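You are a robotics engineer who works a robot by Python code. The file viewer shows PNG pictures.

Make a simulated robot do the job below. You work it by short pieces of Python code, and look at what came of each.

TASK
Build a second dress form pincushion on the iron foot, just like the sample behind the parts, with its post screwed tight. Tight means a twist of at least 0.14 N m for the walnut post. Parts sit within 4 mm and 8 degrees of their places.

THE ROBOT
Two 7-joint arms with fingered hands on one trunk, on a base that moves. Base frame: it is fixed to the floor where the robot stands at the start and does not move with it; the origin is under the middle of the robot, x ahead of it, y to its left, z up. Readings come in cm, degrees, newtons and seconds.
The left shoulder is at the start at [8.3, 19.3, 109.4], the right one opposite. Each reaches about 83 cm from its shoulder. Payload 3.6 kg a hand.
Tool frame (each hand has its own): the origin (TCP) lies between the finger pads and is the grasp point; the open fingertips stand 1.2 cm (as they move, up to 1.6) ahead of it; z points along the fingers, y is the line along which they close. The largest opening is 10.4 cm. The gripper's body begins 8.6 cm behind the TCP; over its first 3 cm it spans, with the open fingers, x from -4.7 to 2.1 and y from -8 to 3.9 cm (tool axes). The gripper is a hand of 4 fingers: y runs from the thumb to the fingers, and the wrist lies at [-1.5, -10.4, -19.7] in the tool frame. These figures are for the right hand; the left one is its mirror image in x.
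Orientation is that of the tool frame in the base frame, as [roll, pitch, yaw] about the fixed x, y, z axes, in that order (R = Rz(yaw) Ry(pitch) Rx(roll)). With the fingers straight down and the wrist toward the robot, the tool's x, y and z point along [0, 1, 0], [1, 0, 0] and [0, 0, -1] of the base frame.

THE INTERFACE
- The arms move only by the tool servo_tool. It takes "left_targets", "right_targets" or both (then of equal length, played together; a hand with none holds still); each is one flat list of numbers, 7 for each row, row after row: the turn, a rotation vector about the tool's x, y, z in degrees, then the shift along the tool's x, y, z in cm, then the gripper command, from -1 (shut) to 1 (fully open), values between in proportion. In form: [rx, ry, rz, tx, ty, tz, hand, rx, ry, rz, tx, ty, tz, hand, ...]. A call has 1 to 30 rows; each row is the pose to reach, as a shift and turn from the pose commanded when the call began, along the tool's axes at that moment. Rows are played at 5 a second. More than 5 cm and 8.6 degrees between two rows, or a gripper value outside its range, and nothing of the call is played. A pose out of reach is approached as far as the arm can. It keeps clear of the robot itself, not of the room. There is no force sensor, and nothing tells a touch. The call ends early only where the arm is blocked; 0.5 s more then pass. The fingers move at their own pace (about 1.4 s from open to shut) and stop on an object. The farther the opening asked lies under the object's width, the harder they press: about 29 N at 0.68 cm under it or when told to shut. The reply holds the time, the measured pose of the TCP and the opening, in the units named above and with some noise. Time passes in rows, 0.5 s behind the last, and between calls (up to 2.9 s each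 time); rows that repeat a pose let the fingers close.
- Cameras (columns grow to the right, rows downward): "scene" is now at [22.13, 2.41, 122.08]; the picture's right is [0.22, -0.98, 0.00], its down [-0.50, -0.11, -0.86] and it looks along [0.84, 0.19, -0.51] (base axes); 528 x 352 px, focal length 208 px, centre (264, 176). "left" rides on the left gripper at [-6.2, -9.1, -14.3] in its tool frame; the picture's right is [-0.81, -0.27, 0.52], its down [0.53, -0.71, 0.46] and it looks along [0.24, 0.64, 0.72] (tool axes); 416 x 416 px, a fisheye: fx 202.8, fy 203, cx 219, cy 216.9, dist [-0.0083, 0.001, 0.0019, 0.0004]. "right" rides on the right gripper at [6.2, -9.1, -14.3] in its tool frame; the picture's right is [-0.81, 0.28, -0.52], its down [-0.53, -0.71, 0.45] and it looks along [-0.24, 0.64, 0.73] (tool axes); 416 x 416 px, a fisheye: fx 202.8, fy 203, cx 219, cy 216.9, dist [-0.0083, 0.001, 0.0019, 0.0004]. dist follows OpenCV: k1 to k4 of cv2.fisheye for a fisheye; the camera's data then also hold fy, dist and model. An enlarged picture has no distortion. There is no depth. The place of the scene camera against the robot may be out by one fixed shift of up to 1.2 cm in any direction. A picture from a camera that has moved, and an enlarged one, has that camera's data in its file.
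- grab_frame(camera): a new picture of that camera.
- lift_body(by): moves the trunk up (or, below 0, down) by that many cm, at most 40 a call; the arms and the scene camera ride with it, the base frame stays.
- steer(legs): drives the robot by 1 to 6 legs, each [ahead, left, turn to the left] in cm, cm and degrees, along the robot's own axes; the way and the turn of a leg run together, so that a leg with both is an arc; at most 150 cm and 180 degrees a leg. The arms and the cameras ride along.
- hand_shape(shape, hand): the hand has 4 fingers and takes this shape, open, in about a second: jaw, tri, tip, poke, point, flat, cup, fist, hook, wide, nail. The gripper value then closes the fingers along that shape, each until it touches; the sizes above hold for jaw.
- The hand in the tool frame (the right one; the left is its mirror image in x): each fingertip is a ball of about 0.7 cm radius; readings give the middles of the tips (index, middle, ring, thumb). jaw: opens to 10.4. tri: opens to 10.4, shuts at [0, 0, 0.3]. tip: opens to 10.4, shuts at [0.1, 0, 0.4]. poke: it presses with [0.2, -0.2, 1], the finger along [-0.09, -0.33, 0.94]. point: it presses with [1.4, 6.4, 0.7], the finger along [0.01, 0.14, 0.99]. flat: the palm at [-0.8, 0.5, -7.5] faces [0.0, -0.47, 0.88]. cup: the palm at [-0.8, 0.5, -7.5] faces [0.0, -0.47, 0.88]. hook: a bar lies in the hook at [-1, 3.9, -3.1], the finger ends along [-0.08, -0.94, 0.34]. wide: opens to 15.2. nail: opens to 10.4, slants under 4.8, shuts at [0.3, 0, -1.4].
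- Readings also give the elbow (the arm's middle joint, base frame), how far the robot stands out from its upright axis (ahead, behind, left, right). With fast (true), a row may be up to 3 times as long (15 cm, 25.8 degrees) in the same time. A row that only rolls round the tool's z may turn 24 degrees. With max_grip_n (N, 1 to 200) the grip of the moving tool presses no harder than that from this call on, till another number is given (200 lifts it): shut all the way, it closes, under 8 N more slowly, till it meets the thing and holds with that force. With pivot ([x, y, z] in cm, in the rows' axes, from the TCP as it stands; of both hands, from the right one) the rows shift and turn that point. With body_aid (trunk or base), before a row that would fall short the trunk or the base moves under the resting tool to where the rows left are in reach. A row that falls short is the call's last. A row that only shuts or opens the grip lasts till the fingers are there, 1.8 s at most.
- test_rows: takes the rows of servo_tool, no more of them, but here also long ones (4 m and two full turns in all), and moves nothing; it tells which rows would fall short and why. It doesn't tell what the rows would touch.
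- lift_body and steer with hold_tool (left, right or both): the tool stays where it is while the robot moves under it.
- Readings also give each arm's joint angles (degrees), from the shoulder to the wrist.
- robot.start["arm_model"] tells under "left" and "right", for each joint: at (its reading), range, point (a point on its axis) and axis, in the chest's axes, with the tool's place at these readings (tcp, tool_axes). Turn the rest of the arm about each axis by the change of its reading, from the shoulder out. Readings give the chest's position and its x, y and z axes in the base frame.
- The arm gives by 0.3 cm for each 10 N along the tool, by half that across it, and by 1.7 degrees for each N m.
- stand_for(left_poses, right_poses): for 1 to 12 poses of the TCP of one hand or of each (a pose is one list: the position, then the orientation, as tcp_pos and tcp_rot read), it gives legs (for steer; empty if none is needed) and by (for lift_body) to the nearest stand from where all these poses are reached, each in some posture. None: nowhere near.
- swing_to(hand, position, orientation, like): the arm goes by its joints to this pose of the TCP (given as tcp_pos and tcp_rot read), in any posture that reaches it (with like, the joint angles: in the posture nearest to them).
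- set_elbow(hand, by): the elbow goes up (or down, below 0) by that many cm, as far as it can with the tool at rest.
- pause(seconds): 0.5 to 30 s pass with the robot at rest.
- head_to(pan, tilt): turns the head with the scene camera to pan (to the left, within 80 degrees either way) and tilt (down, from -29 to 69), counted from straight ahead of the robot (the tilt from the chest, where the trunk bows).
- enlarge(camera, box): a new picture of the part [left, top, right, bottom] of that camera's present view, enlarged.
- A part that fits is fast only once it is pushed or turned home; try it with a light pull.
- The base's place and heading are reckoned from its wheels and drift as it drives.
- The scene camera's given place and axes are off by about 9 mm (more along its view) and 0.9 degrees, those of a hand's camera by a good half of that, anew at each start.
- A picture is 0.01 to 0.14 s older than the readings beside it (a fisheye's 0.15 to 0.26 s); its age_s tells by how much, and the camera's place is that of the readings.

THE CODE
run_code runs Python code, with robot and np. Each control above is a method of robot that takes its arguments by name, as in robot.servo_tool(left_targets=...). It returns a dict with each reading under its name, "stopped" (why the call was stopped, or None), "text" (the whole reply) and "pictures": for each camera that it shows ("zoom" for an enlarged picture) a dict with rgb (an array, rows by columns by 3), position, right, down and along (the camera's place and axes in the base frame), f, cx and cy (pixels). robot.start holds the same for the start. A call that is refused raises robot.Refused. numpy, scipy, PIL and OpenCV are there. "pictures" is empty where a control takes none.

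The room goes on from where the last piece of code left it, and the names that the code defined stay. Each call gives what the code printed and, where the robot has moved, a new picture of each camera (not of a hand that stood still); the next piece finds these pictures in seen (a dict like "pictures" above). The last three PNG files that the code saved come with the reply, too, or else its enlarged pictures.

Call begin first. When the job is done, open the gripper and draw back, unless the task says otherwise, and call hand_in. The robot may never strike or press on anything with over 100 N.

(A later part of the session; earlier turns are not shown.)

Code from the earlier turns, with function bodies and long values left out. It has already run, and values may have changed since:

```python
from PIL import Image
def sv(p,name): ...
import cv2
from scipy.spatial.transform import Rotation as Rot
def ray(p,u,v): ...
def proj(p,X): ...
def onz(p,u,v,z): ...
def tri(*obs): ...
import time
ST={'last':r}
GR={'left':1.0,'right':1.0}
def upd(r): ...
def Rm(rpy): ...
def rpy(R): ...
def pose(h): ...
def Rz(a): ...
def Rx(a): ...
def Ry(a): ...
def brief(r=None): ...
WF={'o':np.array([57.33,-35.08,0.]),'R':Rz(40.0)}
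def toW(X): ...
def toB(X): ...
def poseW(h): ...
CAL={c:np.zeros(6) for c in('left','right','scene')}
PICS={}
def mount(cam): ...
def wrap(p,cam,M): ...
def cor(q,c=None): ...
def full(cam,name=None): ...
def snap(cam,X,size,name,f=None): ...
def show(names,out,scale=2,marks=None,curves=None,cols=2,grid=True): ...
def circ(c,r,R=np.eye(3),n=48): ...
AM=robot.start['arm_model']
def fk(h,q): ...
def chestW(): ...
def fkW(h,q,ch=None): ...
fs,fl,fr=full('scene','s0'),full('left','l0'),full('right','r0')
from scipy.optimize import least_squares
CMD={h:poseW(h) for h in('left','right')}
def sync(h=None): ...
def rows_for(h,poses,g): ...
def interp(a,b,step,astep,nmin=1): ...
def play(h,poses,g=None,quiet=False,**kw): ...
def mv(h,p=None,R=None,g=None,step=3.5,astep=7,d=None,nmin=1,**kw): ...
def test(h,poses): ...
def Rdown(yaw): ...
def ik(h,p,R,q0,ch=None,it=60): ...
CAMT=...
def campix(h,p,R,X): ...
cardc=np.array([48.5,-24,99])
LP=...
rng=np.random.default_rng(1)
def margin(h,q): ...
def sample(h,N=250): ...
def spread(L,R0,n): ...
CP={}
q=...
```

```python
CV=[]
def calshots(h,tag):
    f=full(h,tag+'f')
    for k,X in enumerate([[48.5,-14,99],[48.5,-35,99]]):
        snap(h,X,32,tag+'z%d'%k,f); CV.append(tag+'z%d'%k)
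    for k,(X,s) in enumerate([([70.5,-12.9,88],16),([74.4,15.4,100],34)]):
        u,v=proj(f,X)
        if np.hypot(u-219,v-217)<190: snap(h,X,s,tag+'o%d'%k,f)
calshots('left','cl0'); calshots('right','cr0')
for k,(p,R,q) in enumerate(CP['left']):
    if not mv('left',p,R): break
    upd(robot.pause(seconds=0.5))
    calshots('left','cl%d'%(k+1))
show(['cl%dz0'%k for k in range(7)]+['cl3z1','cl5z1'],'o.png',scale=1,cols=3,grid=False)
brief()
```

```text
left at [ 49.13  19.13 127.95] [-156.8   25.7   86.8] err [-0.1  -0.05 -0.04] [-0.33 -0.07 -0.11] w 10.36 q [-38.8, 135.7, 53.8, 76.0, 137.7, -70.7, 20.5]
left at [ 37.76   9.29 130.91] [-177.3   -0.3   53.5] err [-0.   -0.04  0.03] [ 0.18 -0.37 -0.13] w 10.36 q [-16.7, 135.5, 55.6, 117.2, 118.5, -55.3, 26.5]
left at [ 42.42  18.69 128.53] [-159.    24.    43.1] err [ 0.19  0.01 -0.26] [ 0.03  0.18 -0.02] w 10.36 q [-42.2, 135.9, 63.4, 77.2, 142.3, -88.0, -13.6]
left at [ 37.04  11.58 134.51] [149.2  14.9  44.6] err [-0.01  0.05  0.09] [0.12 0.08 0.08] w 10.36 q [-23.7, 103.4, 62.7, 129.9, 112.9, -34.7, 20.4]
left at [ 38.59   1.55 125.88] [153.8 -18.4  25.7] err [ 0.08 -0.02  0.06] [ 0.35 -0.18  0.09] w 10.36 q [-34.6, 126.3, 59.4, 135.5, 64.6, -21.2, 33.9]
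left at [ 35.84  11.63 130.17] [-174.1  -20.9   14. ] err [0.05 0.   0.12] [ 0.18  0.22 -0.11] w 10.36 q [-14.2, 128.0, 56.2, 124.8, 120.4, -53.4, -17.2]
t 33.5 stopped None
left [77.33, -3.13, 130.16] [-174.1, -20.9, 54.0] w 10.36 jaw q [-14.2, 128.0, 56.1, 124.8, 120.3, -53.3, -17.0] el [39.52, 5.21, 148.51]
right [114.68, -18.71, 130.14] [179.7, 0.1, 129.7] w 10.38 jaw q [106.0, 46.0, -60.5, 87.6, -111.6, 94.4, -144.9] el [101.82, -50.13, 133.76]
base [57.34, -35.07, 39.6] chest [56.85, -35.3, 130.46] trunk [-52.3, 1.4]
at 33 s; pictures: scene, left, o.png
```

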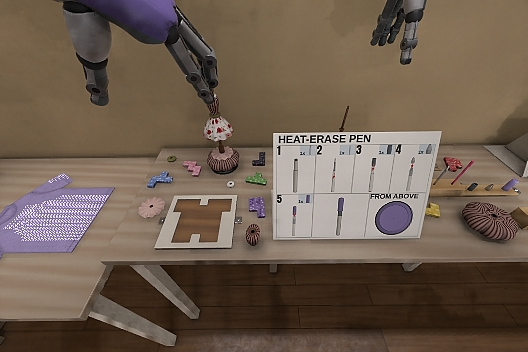

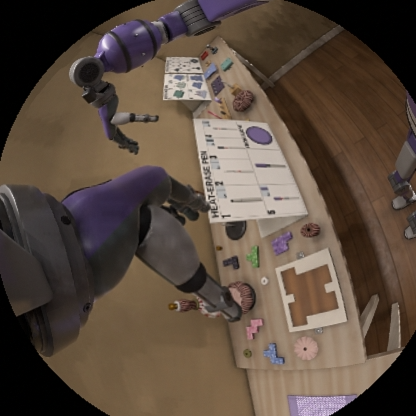

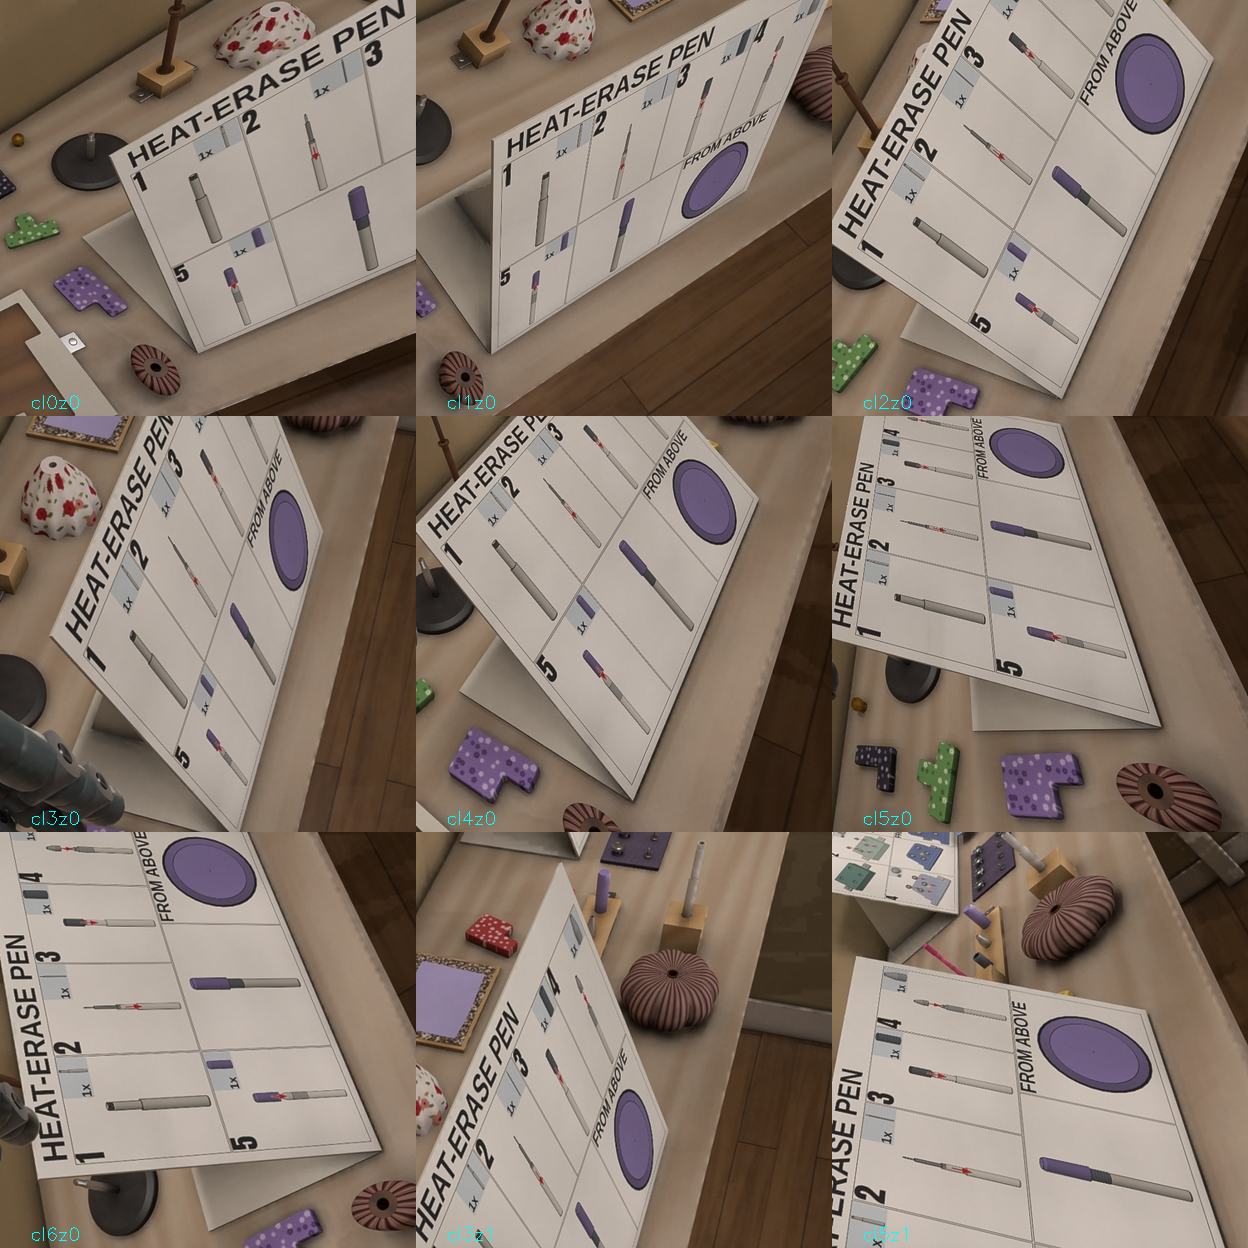

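```python
mv('left',[40,28,130],Rdown(-20))
ql=np.array(ST['last']['left_joint angles'])
print(fkW('right',ql)[0],rpy(fkW('right',ql)[1]))
def swing(h,p,R,like=None):
    kw={} if like is None else {'like':[float(x) for x in like]}
    r=upd(robot.swing_to(hand=h,position=[float(x) for x in toB(p)],orientation=[float(x) for x in rpy(WF['R']@R)],**kw)); sync(h)
    print(h,'swung',r['stopped'],poseW(h)[0],rpy(poseW(h)[1]),r[h+'_joint angles'])
mv('right',[42,-40,137])
q,e=ik('right',[40,-38,135],Rdown(30),ql); print(q,e)
q0=np.array(ST['last']['right_joint angles'])
for t in np.linspace(0,1,7): print(fkW('right',q0+(q-q0)*t)[0])
```

```text
left at [ 39.93  27.9  130.03] [-180.     0.1   69.9] err [-0.07 -0.1   0.03] [-0.09  0.03 -0.1 ] w 10.36 q [-5.3, 111.1, 40.1, 113.6, 107.9, -66.8, 18.2]
[ 39.64 -28.25 130.1 ] [179.94  -0.09 109.4 ]
right at [ 41.92 -40.07 137.15] [179.6   0.   89.8] err [-0.08 -0.07  0.15] [ 0.1 -0.2  0.1] w 10.38 q [111.1, 68.9, -51.5, 91.8, -98.8, 104.4, -161.4]
[ -5.78 109.37  42.89  89.84 120.38 -79.41 -14.81] 0.00033301870740583126
[ 41.96 -40.01 137.04]
[ 42.44 -30.22 143.78]
[ 40.09 -34.78 159.18]
[ 40.46 -50.39 166.65]
[ 44.64 -60.83 159.57]
[ 47.17 -55.03 144.83]
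[ 40. -38. 135.]
at 38 s; pictures: scene, right, left
```

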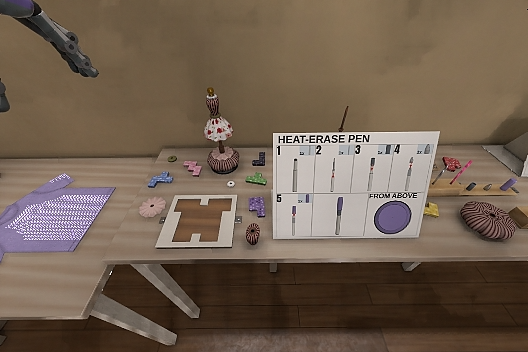

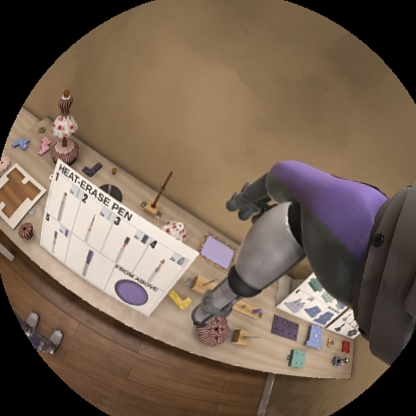

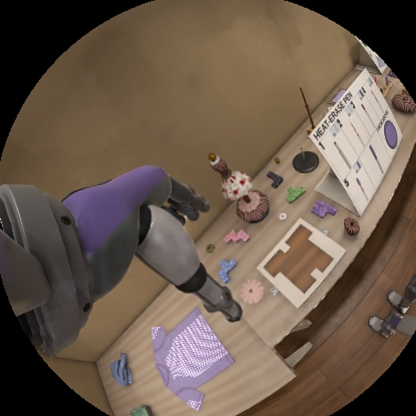

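```python
calshots('right','cr1')
swing('right',[40,-38,135],Rdown(30),q)
def sample2(h,N=300):
    out=[]; q0=np.array(ST['last'][h+'_joint angles'])
    for _ in range(N):
        p=np.array([rng.uniform(30,50),rng.uniform(-55,-20),rng.uniform(125,136)])
        R=Rdown(rng.uniform(-30,90))@Rx(rng.uniform(-30,25))@Ry(rng.uniform(-30,30))
        u,v=campix(h,p,R,cardc); u=438-u
        if not(u>245 and np.hypot(u-219,v-217)<140): continue
        q,e=ik(h,p,R,q0,it=30)
        if e<2e-3 and margin(h,q)>10 and np.abs(q-q0).max()<80: out.append((p,R,q))
    return out
L=sample2('right'); CP['right']=spread(L,CMD['right'][1],6); print(len(L))
for p,R,q in CP['right']: print(p,rpy(R),q)
print(test('right',[(p,R) for p,R,q in CP['right']]))
```

```text
right swung None [ 40.04 -37.99 135.08] [180.   -0.3 119.9] [-3.7, 109.8, 41.2, 89.7, 121.3, -79.4, -15.0]
110
[ 33.73 -25.96 130.8 ] [-160.37   25.87  145.64] [  1.35 120.05  43.26 126.67 108.71 -75.58  -5.3 ]
[ 35.43 -27.22 135.25] [-157.09   20.91 -173.63] [ -6.19 117.87  51.79 108.43 127.99 -83.87 -57.76]
[ 32.4  -44.76 132.41] [159.46  13.04 159.83] [  3.36  87.23  45.19  79.16 136.08 -99.91 -68.06]
[ 36.63 -34.08 135.08] [149.74 -24.56  94.05] [ 14.64  69.12  49.01 127.37  85.38 -77.7   39.88]
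[ 40.78 -47.61 126.3 ] [-159.04  -23.84   54.07] [ -2.36 102.24  27.87  80.21 110.62 -80.18  35.51]
[ 44.61 -35.68 129.14] [-155.84    2.89   85.08] [-19.57 134.17  33.02  79.6  120.67 -80.61  18.8 ]
every row is in reach
right fingertips at the last pose, as now bent (base frame): [[118.5, -30.4, 126.4], [119.4, -31.8, 126.4], [120.6, -33.0, 126.8], [109.9, -36.8, 131.3]]
at 43 s; pictures: scene, right, 098_zoom.png, 099_zoom.png, 100_zoom.png
```

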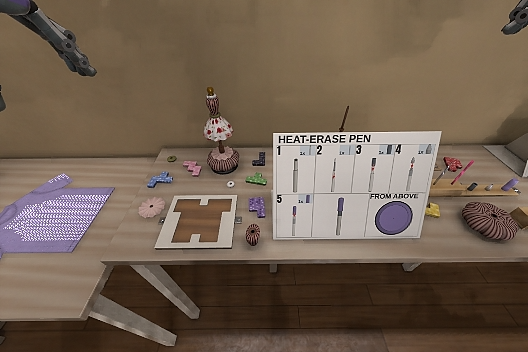

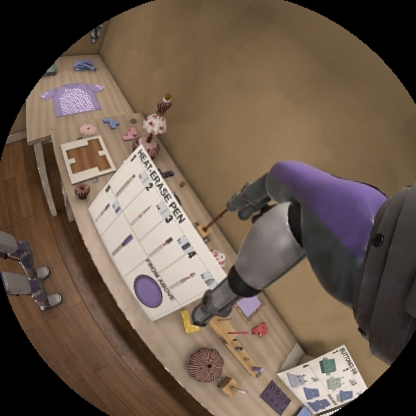

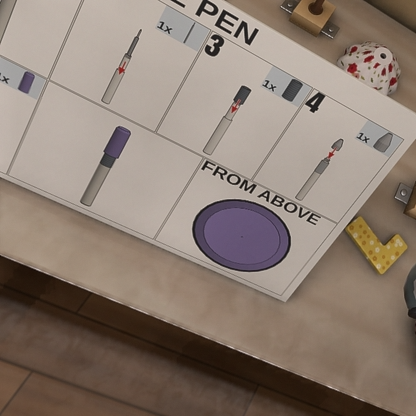

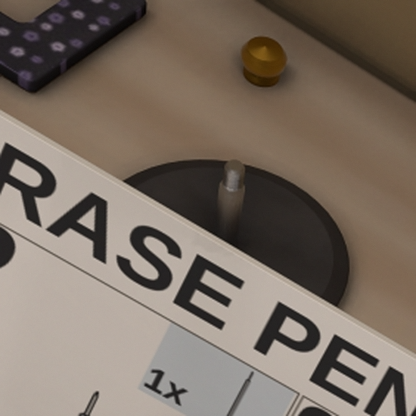

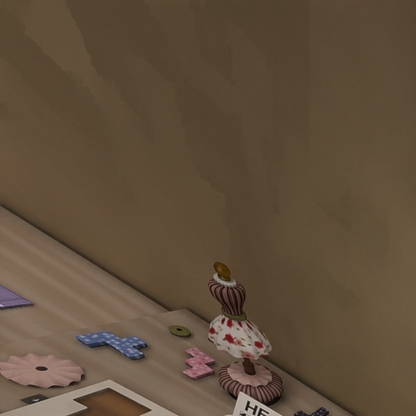

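```python
calshots('right','cr2')
for k,(p,R,q) in enumerate(CP['right']):
    if not mv('right',p,R): break
    upd(robot.pause(seconds=0.5))
    calshots('right','cr%d'%(k+3))
mv('right',[38,-38,132],Rdown(30))
for k,(pan,tilt) in enumerate([(25,45),(-55,50),(-20,15),(-20,65),(0,45)]):
    upd(robot.head_to(pan=pan,tilt=tilt)); upd(robot.pause(seconds=0.5))
    f=full('scene','cs%df'%k); snap('scene',cardc,52,'cs%dz0'%k,f); CV.append('cs%dz0'%k)
# rectify on the card's plane
c0=np.array([55.8,-3.1,112.1]); cu=np.array([0,-1.,0]); cvv=np.array([41.3,-3.1,85.5])-c0; cvv/=np.linalg.norm(cvv)
SC=16
def projN(p,X):
    d=X-p['position']; z=d@p['along']; return np.stack([p['cx']+p['f']*(d@p['right'])/z,p['cy']+p['f']*(d@p['down'])/z],-1)
uu,vv=np.meshgrid((np.arange(46*SC))/SC-2,(np.arange(34*SC))/SC-2)
G=c0+uu[...,None]*cu+vv[...,None]*cvv
RECT={}
for n in CV:
    m=(projN(PICS[n],G)-0.5).astype('float32'); g=cv2.cvtColor(np.ascontiguousarray(PICS[n]['rgb']).astype('uint8'),cv2.COLOR_RGB2GRAY)
    RECT[n]=(cv2.remap(g,m[...,0],m[...,1],cv2.INTER_CUBIC),m+0.5)
Image.fromarray(np.vstack([np.hstack([RECT[n][0] for n in('cs4z0','cl1z0')]),np.hstack([RECT[n][0] for n in('cr3z0','cr6z1')])])).save('o.png')
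```

```text
right at [ 33.65 -26.   130.47] [-160.    26.4  145.9] err [-0.08 -0.04 -0.33] [-0.57 -0.25  0.1 ] w 10.41 q [-0.4, 119.4, 44.7, 127.2, 107.3, -76.2, -4.7]
right at [ 35.49 -27.23 135.04] [-157.    21.1 -173.4] err [ 0.06 -0.02 -0.21] [-0.06 -0.2   0.2 ] w 10.41 q [-6.9, 117.5, 52.1, 108.7, 127.5, -83.7, -57.8]
right at [ 32.35 -44.78 132.26] [159.4  13.3 159.8] err [-0.06 -0.01 -0.15] [-0.04 -0.26 -0.01] w 10.41 q [-0.9, 87.2, 48.6, 79.2, 136.3, -99.5, -68.8]
right at [ 36.65 -34.13 135.  ] [149.3 -24.4  94.3] err [ 0.02 -0.05 -0.08] [-0.13 -0.41  0.07] w 10.41 q [-8.2, 73.6, 66.1, 127.5, 89.1, -68.3, 39.9]
right at [ 40.87 -47.61 126.25] [-159.5  -24.    54.4] err [ 0.09 -0.   -0.05] [-0.12 -0.43  0.15] w 10.41 q [-19.5, 98.2, 51.7, 80.4, 104.2, -85.3, 37.0]
right at [ 44.57 -35.74 128.94] [-155.7    3.    85.2] err [-0.04 -0.07 -0.2 ] [-0.1   0.14  0.12] w 10.41 q [-29.3, 126.9, 53.5, 79.8, 108.2, -90.5, 23.2]
right at [ 38.04 -37.88 131.97] [179.6   0.4 120. ] err [ 0.04  0.12 -0.03] [-0.15 -0.55  0.  ] w 10.41 q [-16.1, 99.0, 60.9, 98.6, 111.4, -84.8, -9.6]
at 70 s; pictures: scene, right, o.png
```

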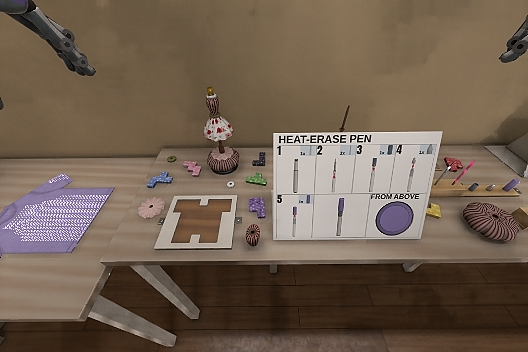

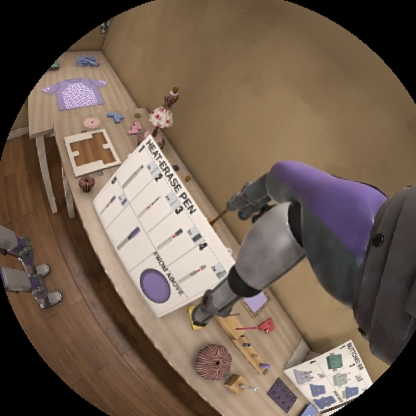

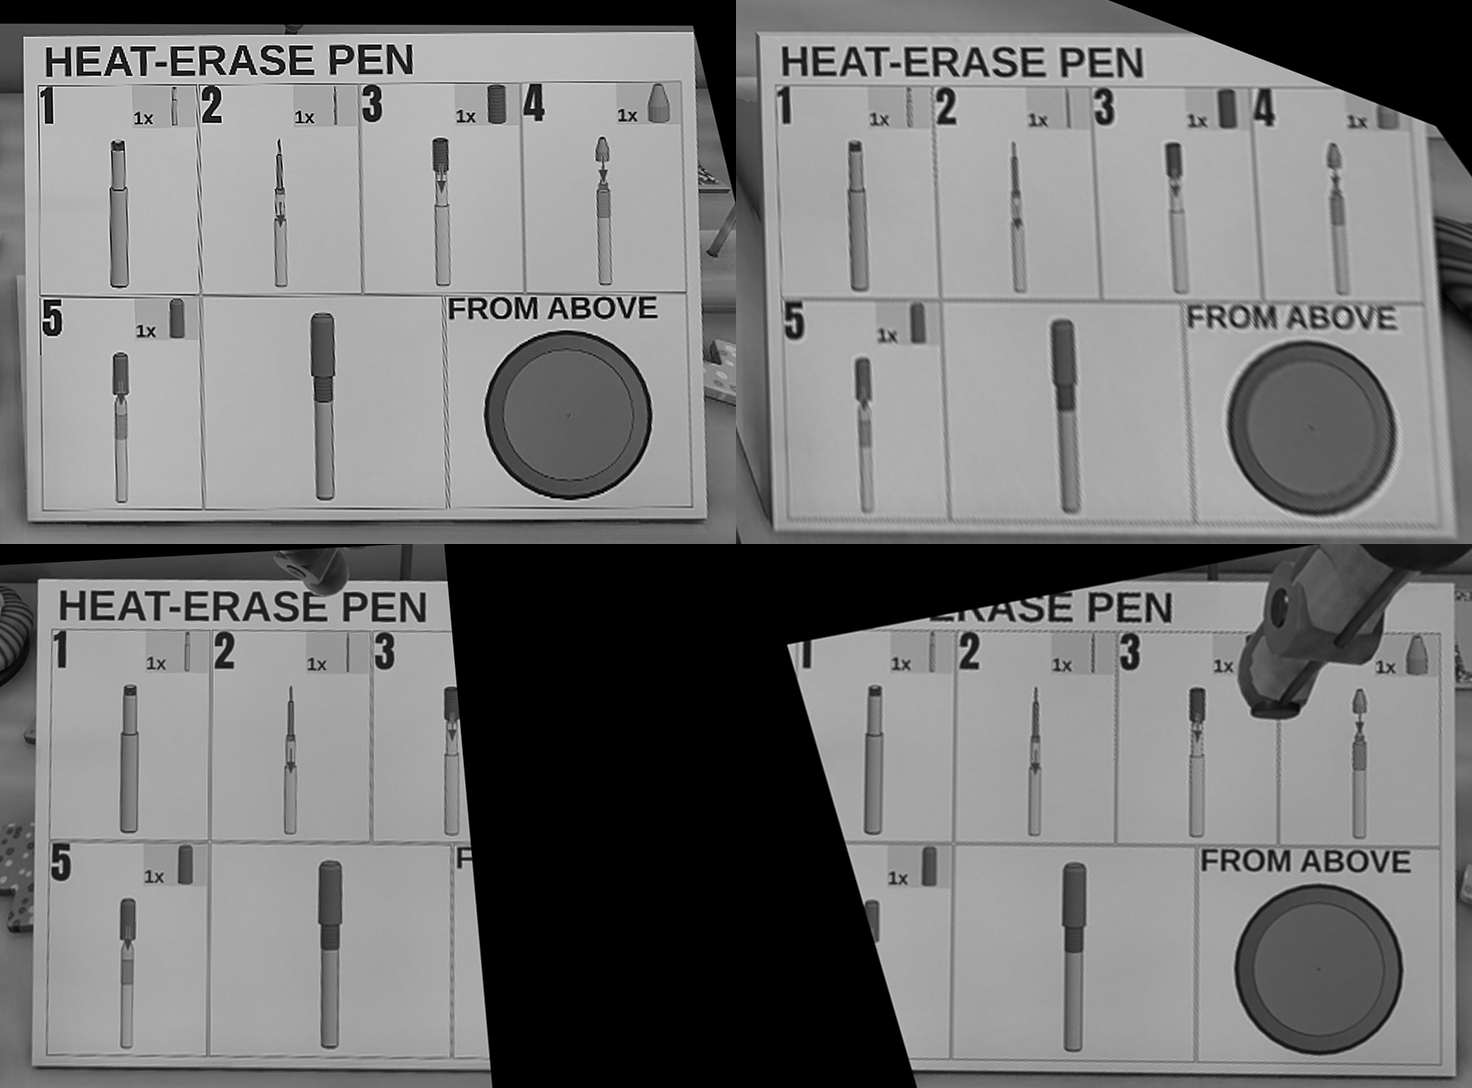

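```python
ref=cv2.GaussianBlur(RECT['cs4z0'][0],(0,0),1.5)
mask=np.zeros_like(ref); mask[55:495,55:675]=255
cs=cv2.goodFeaturesToTrack(ref,60,0.03,32,mask=mask,blockSize=15).reshape(-1,2).astype(int)
OBS=[]
for n in CV:
    im=cv2.GaussianBlur(RECT[n][0],(0,0),1.0); m=RECT[n][1]; H,Wd=PICS[n]['rgb'].shape[:2]; o=[]
    for j,(x,y) in enumerate(cs):
        T=ref[y-18:y+19,x-18:x+19]; x0,y0=max(x-50,0),max(y-50,0); Wn=im[y0:y+51,x0:x+51]
        c=cv2.matchTemplate(Wn,T,cv2.TM_CCOEFF_NORMED); _,mx,_,(a,b)=cv2.minMaxLoc(c)
        if mx<0.9 or a in(0,c.shape[1]-1) or b in(0,c.shape[0]-1): continue
        da=(c[b,a-1]-c[b,a+1])/(2*(c[b,a-1]-2*mx+c[b,a+1])); db=(c[b-1,a]-c[b+1,a])/(2*(c[b-1,a]-2*mx+c[b+1,a]))
        xx,yy=x0+a+18+da,y0+b+18+db
        uv=cv2.getRectSubPix(m[...,0].copy(),(1,1),(xx,yy))[0,0],cv2.getRectSubPix(m[...,1].copy(),(1,1),(xx,yy))[0,0]
        if 6<uv[0]<Wd-6 and 6<uv[1]<H-6: o.append((j,uv[0],uv[1],xx,yy))
    if len(o)>=8:
        o=np.array(o); Hh,inl=cv2.findHomography(cs[o[:,0].astype(int)].astype('float32'),o[:,3:].astype('float32'),cv2.RANSAC,1.2)
        o=o[inl.ravel()>0]
        if len(o)>=8: OBS.append((n,o))
print([(n,len(o)) for n,o in OBS])
cams=['left','right','scene']; nP=len(cs); nV=len(OBS)
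def resid(x,ret=False):
    cal={c:x[6*i:6*i+6] for i,c in enumerate(cams)}; pl=x[18:21]; pts=x[21:21+2*nP].reshape(-1,2); nz=x[21+2*nP:].reshape(-1,6)
    nrm=np.cross(cu,cvv); X=c0+pts[:,:1]*cu+pts[:,1:]*cvv+(pl[0]+pl[1]*pts[:,:1]/20+pl[2]*pts[:,1:]/20)*nrm
    rs=[]
    for k,(n,o) in enumerate(OBS):
        q=cor(dict(PICS[n]),cal[PICS[n]['cam']]+nz[k]); rs.append(((projN(q,X[o[:,0].astype(int)])-o[:,1:3])/0.4).ravel())
    if ret: return X,rs,nz
    return np.concatenate(rs+[(nz/np.array([.06]*3+[.1]*3)).ravel(),x[:18]/0.7,(pts-(cs/SC-2)).ravel()/3])
x0=np.r_[np.zeros(21),(cs/SC-2).ravel(),np.zeros(6*nV)]
t0=time.time(); sol=least_squares(resid,x0,max_nfev=8); print(time.time()-t0)
X,rs,nz=resid(sol.x,True); cov=np.linalg.inv(sol.jac.T@sol.jac)
for i,c in enumerate(cams): print(c,sol.x[6*i:6*i+6],np.sqrt(np.diag(cov))[6*i:6*i+6])
print('rms px',np.sqrt(np.mean(np.concatenate(rs)**2))*0.4,'noise',nz.std(0),sol.x[18:21])
```

```text
[('cl0z0', 31), ('cl0z1', 32), ('cr0z0', 40), ('cr0z1', 33), ('cl1z0', 46), ('cl1z1', 34), ('cl2z0', 38), ('cl2z1', 26), ('cl3z0', 38), ('cl3z1', 36), ('cl4z0', 38), ('cl4z1', 29), ('cl5z0', 43), ('cl5z1', 32), ('cl6z0', 44), ('cl6z1', 30), ('cr1z0', 33), ('cr1z1', 29), ('cr2z0', 34), ('cr2z1', 22), ('cr3z0', 33), ('cr3z1', 25), ('cr4z0', 33), ('cr4z1', 23), ('cr5z0', 13), ('cr6z0', 31), ('cr6z1', 33), ('cr7z0', 34), ('cr7z1', 31), ('cr8z0', 32), ('cr8z1', 28), ('cs0z0', 24), ('cs1z0', 35), ('cs2z0', 38), ('cs3z0', 40), ('cs4z0', 47)]
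7.9681236743927
left [-0.69 -0.75 -0.33 -0.07  0.18  0.11] [0.04 0.04 0.05 0.04 0.05 0.05]
right [ 0.14 -0.27  0.18  0.05  0.09 -0.1 ] [0.04 0.04 0.05 0.04 0.04 0.05]
scene [ 0.93  0.1   0.03 -0.09 -0.03  0.59] [0.05 0.06 0.06 0.07 0.06 0.06]
rms px 0.07840395685461263 noise [0.04 0.04 0.04 0.07 0.05 0.04] [ 0.05 -0.09 -0.5 ]
at 70 s; pictures: none, as the robot has not moved
```

```python
for i,c in enumerate(cams): CAL[c]=sol.x[6*i:6*i+6].copy()
for n in PICS: cor(PICS[n])
print('card pts',X[np.argsort(X[:,2])[[0,-1]]])
show(['cl0o0','cr0o0','cl2o0','cr3o0','cl1o0','cr8o0'],'o.png',scale=1.25,cols=3)
fs,fl=full('scene'),full('left')
for n,X_,s in[('frill',[54,36.6,85.5],12),('belt',[77.8,37.3,85.4],7),('collar',[63.6,11.5,85.3],6),('bodice',[41.4,2.4,88],10),('knob',[81.7,-7.3,86],6)]:
    snap('scene',X_,s*1.5,n+'S',fs); snap('left',X_,s,n+'L',fl)
show(['frillS','frillL','beltS','beltL','collarS','collarL'],'o2.png',scale=1.25,cols=2)
show(['bodiceS','bodiceL','knobS','knobL'],'o3.png',scale=1.25,cols=2)
```

```text
card pts [[ 41.25 -21.72  86.99]
 [ 54.79 -24.91 110.45]]
at 70 s; pictures: o.png, o2.png, o3.png
```

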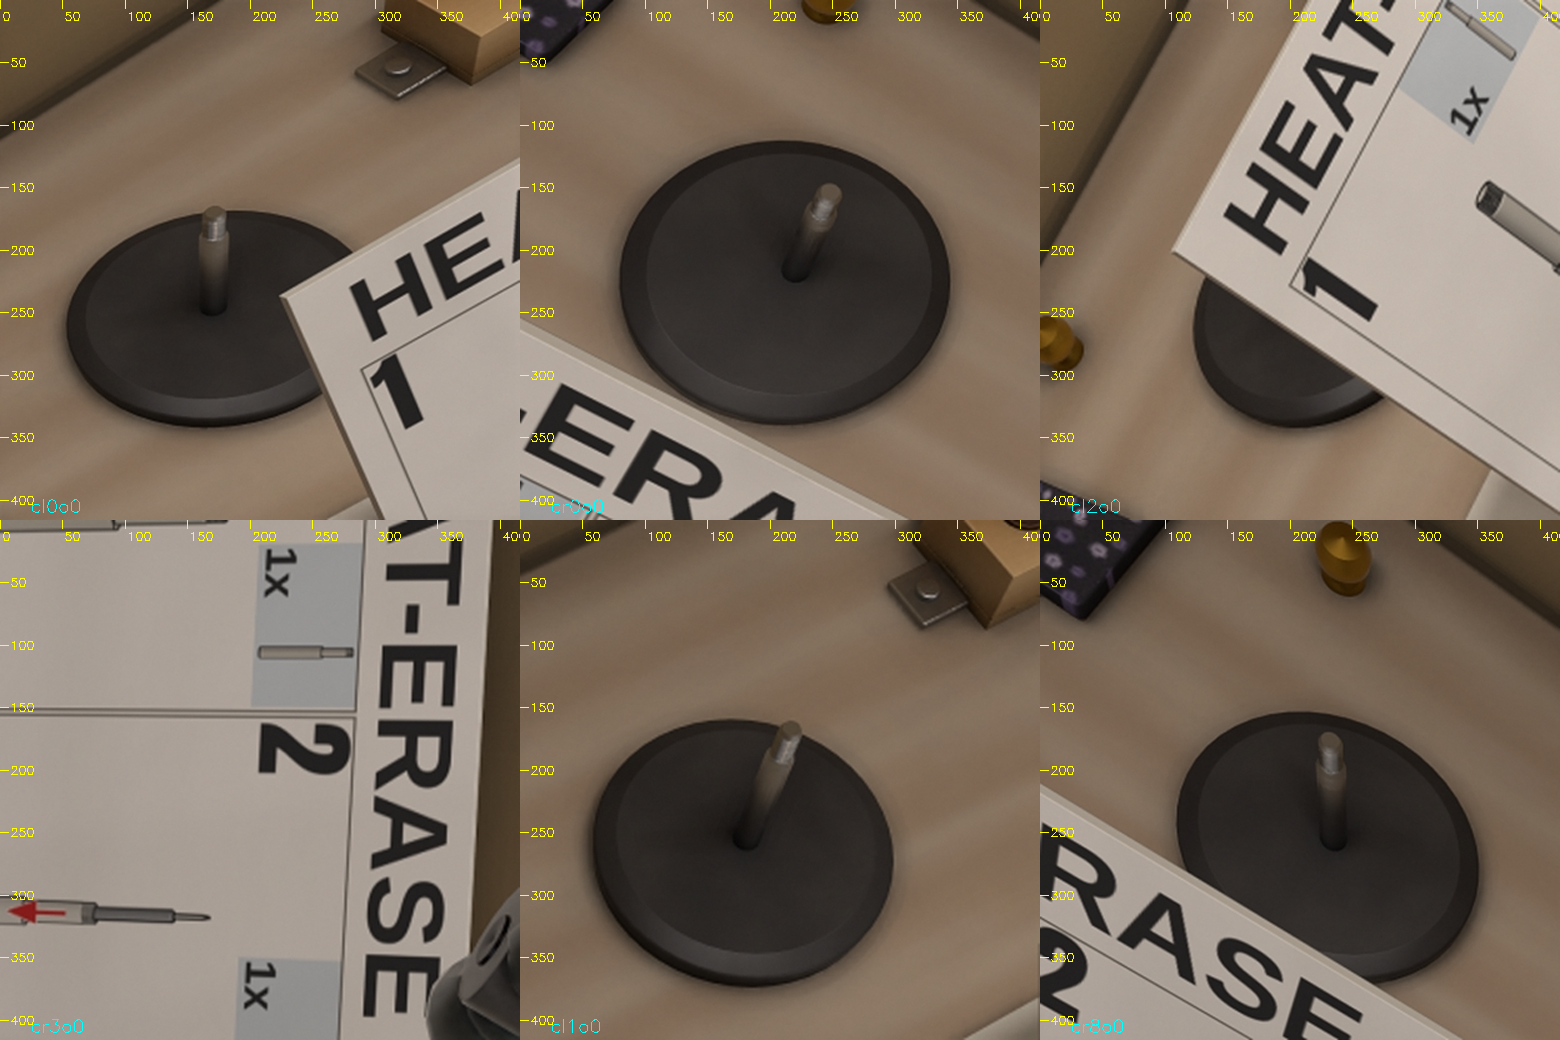

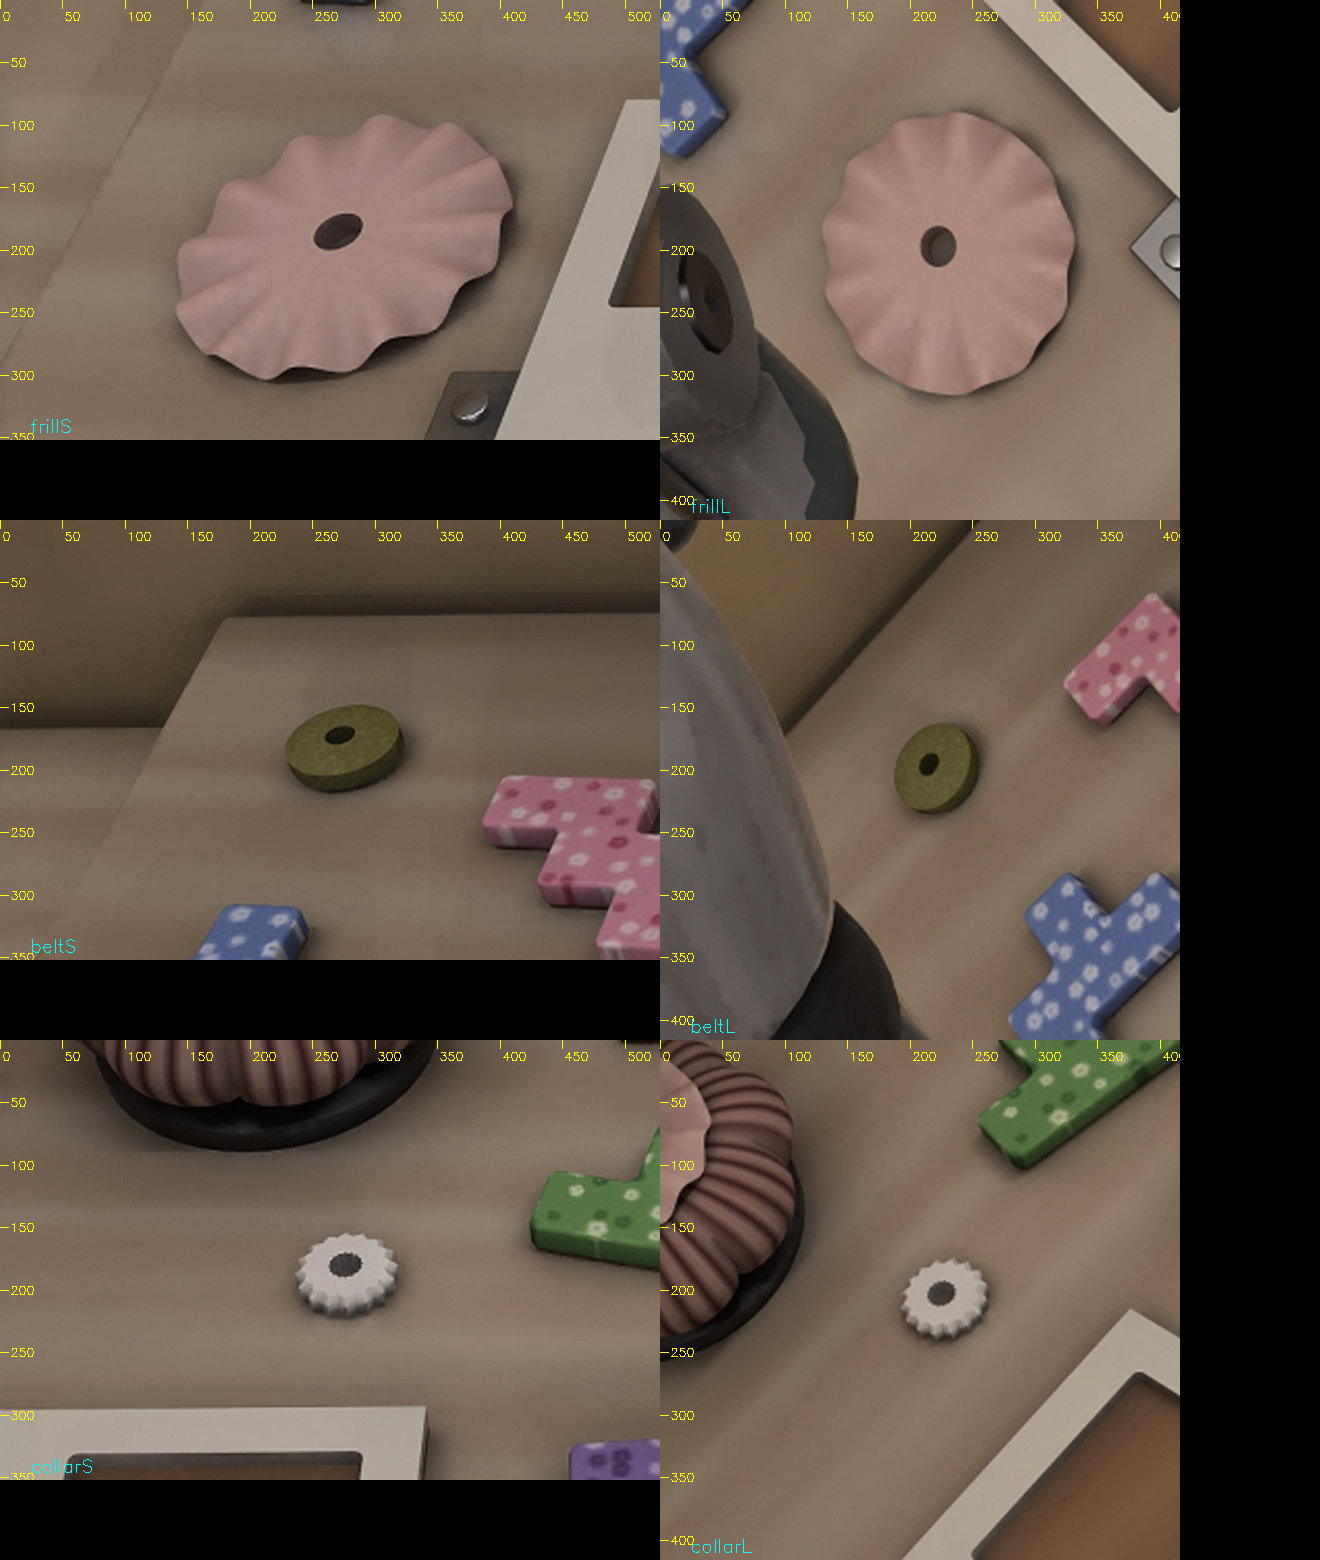

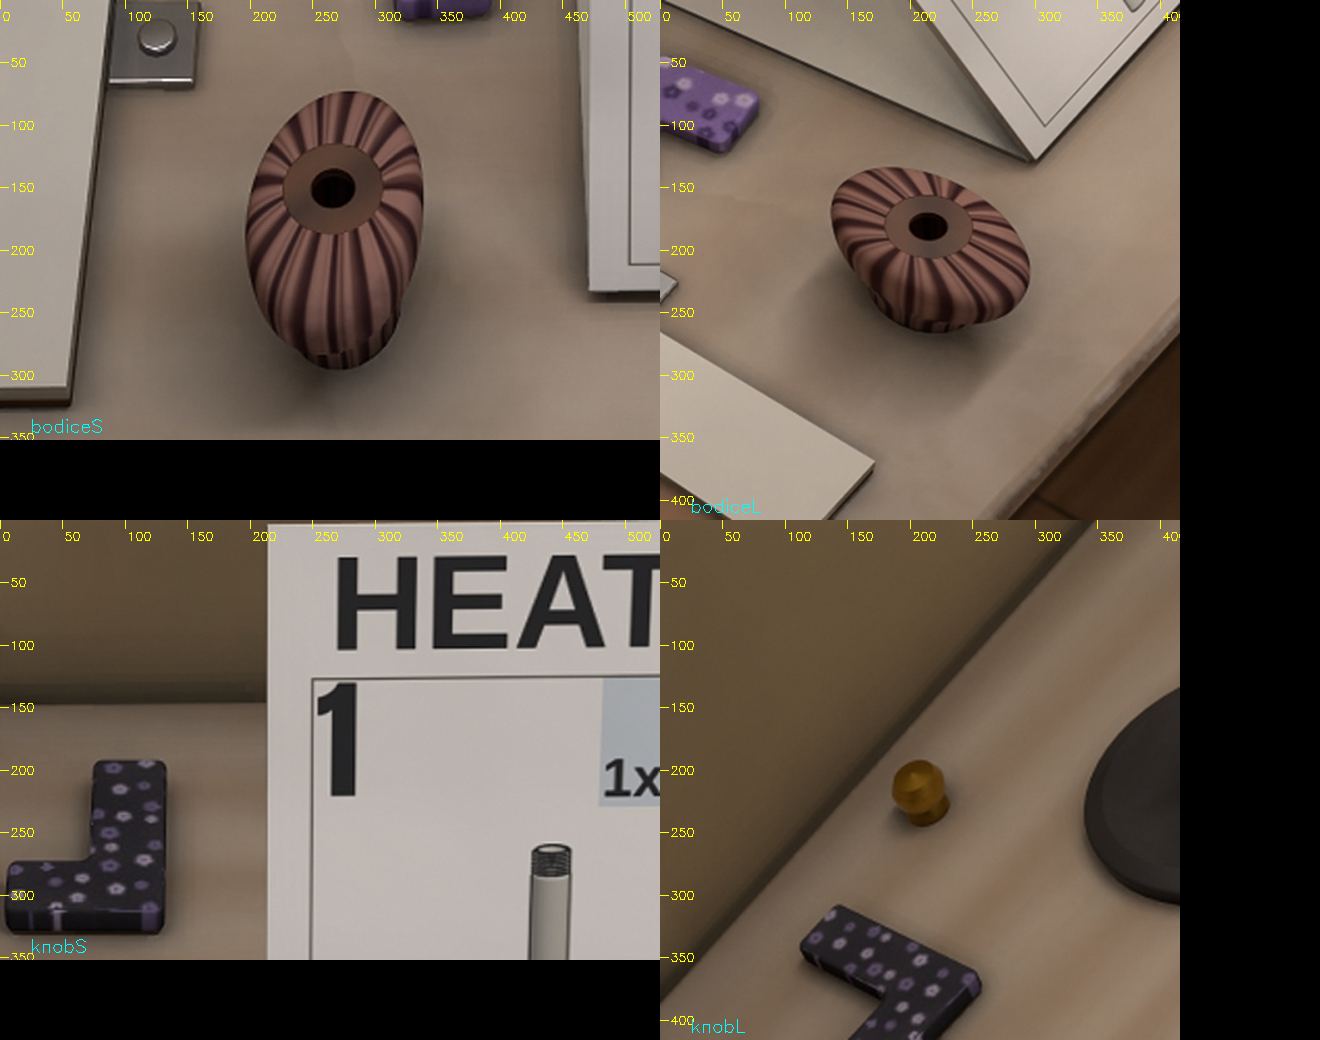

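```python
LAY={}
_show=show
def show(names,out,scale=2,cols=2,**kw):
    names=list(names); _show(names,out,scale=scale,cols=cols,**kw)
    reg(names,out,scale,cols)
def reg(names,out,scale,cols):
    H=max(int(round(PICS[n]['rgb'].shape[0]*scale)) for n in names);Wd=max(int(round(PICS[n]['rgb'].shape[1]*scale)) for n in names)
    LAY[out]=([PICS[n] for n in names],scale,min(cols,len(names)),H,Wd)
def pk(out,x,y):
    ps,s,c,H,Wd=LAY[out]; k=int(y//H)*c+int(x//Wd); return (ps[k],(x%Wd+.5)/s,(y%H+.5)/s)
def T3(out,*xy): return tri(*[pk(out,*a) for a in xy])
def OZ(out,x,y,z): return onz(*pk(out,x,y),z)
reg(['cl0o0','cr0o0','cl2o0','cr3o0','cl1o0','cr8o0'],'o.png',1.25,3)
reg(['frillS','frillL','beltS','beltL','collarS','collarL'],'o2.png',1.25,2); reg(['bodiceS','bodiceL','knobS','knobL'],'o3.png',1.25,2)
print('stud top',T3('o.png',(214,214),(829,194),(790,731),(1330,744)))
print('stud base',T3('o.png',(213,307),(795,271),(746,841),(1334,841)))
print('frill',T3('o2.png',(338,231),(938,246)));print('belt',T3('o2.png',(340,735),(929,764)));print('collar',T3('o2.png',(345,1265),(941,1293)))
print('bodice',T3('o3.png',(333,188),(928,226)))
print('card corner',T3('o3.png',(590,292),(1034,161)))
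snap('scene',[74.4,15.4,107],28,'sA',fs);snap('scene',[74.4,15.4,92],28,'sB',fs)
show(['sA','sB'],'o.png',scale=1.5)
show(['cl0o1','cl1o1','cl3o1','cr0o1','cl4o1','cl2o1'],'o2.png',scale=1.25,cols=3)
```

```text
stud top (array([ 69.85, -12.79,  93.04]), array([0.02, 0.03, 0.08, 0.06]))
stud base (array([ 69.85, -12.81,  86.37]), array([0.04, 0.01, 0.14, 0.1 ]))
frill (array([53.06, 35.81, 85.92]), array([0.07, 0.07]))
belt (array([77.53, 36.65, 85.83]), array([0.05, 0.05]))
collar (array([62.65, 10.86, 85.87]), array([0.02, 0.02]))
bodice (array([40.6 ,  2.19, 90.53]), array([0.04, 0.04]))
card corner (array([40.67, -3.47, 85.63]), array([0.05, 0.05]))
at 70 s; pictures: o.png, o2.png
```

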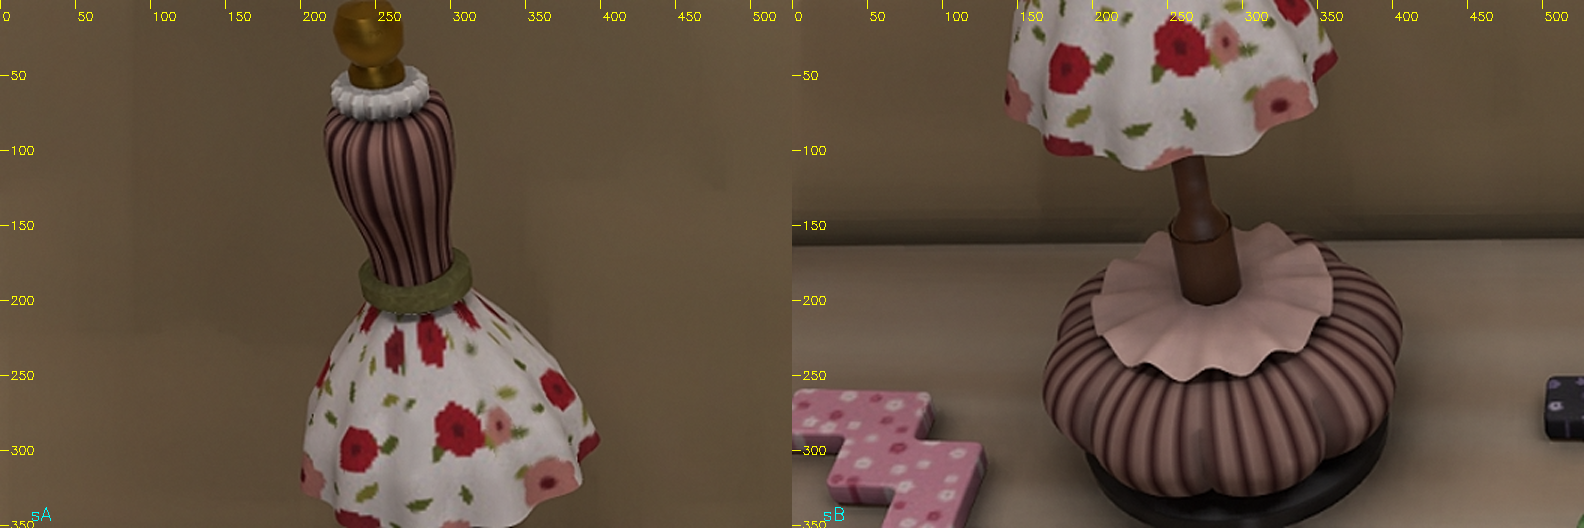

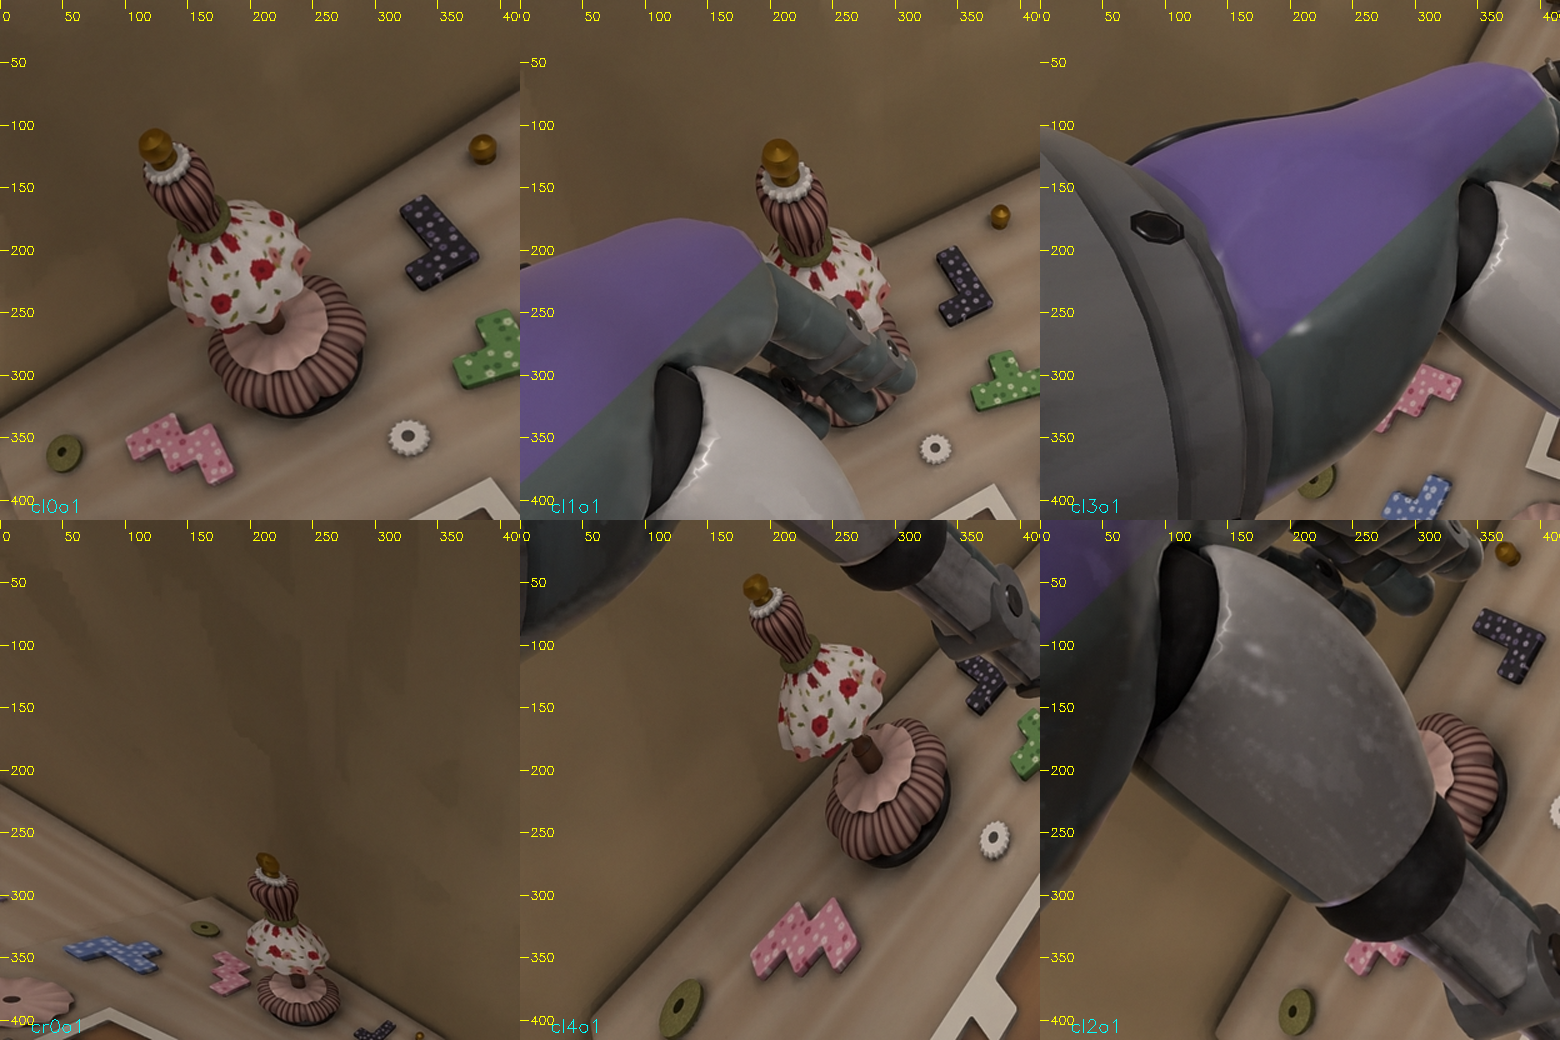

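```python
def sil(ob,ax):
    o,d=ray(*ob); t=((np.array(ax[:2])-o[:2])@d[:2])/(d[:2]@d[:2]); X=o+t*d
    n=np.array([d[1],-d[0]])/np.linalg.norm(d[:2]); return np.array([(X[:2]-np.array(ax[:2]))@n,X[2]])
def rs_(out,ax,*xy): return [np.round(sil(pk(out,*a),ax),2).tolist() for a in xy]
X,e=T3('o2.png',(155,146),(779,158),(755,587),(267,862)); print(X,e); SAM=X[:2]
print('knob',rs_('o.png',SAM,(334,32),(403,32)),'knob foot',rs_('o.png',SAM,(349,75),(405,72)))
print('collar',rs_('o.png',SAM,(331,90),(428,82),(334,104),(430,97)))
print('bodice',rs_('o.png',SAM,(324,135),(455,140),(372,262),(453,250)))
print('belt',rs_('o.png',SAM,(359,275),(470,266),(362,292),(473,283)))
print('skirt',rs_('o.png',SAM,(301,478),(599,438)))
print('post base',rs_('o.png',SAM,(1169,232),(1232,226),(1181,288),(1242,283)),'shaft',rs_('o.png',SAM,(1174,178),(1208,176)))
print('frill',rs_('o.png',SAM,(1091,305),(1333,290)))
print('cushion',rs_('o.png',SAM,(1043,390),(1402,335)))
print('foot',rs_('o.png',SAM,(1086,465),(1388,430)))
fl=full('left'); fr=full('right')
snap('left',[77,-29,97],30,'pL',fl); snap('left',[73,-40.5,88],14,'kL',fl); snap('right',[45.3,-64,88],16,'cR',fr); snap('scene',[45.3,-64,88],26,'cS',fs)
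show(['b','pL','kL','cR'],'o.png',scale=1.75);show(['cS','cl3z1'],'o2.png',scale=1.5)
```

```text
[ 73.38  14.57 115.14] [0.07 0.06 0.13 0.01]
knob [[-0.87, 115.27], [1.13, 115.05]] knob foot [[-0.68, 113.94], [0.98, 113.84]]
collar [[-1.29, 113.56], [1.61, 113.47], [-1.29, 113.13], [1.59, 113.0]]
bodice [[-1.78, 112.22], [2.12, 111.57], [-1.13, 107.87], [1.48, 107.93]]
belt [[-1.62, 107.5], [1.93, 107.31], [-1.64, 106.9], [1.93, 106.7]]
skirt [[-4.95, 100.55], [5.37, 100.43]]
post base [[-0.87, 94.42], [1.2, 94.26], [-0.84, 92.05], [1.2, 91.85]] shaft [[-0.37, 96.5], [0.72, 96.37]]
frill [[-3.87, 92.14], [4.21, 91.11]]
cushion [[-6.1, 89.16], [6.38, 88.92]]
foot [[-5.33, 85.35], [5.47, 84.49]]
at 70 s; pictures: o.png, o2.png
```

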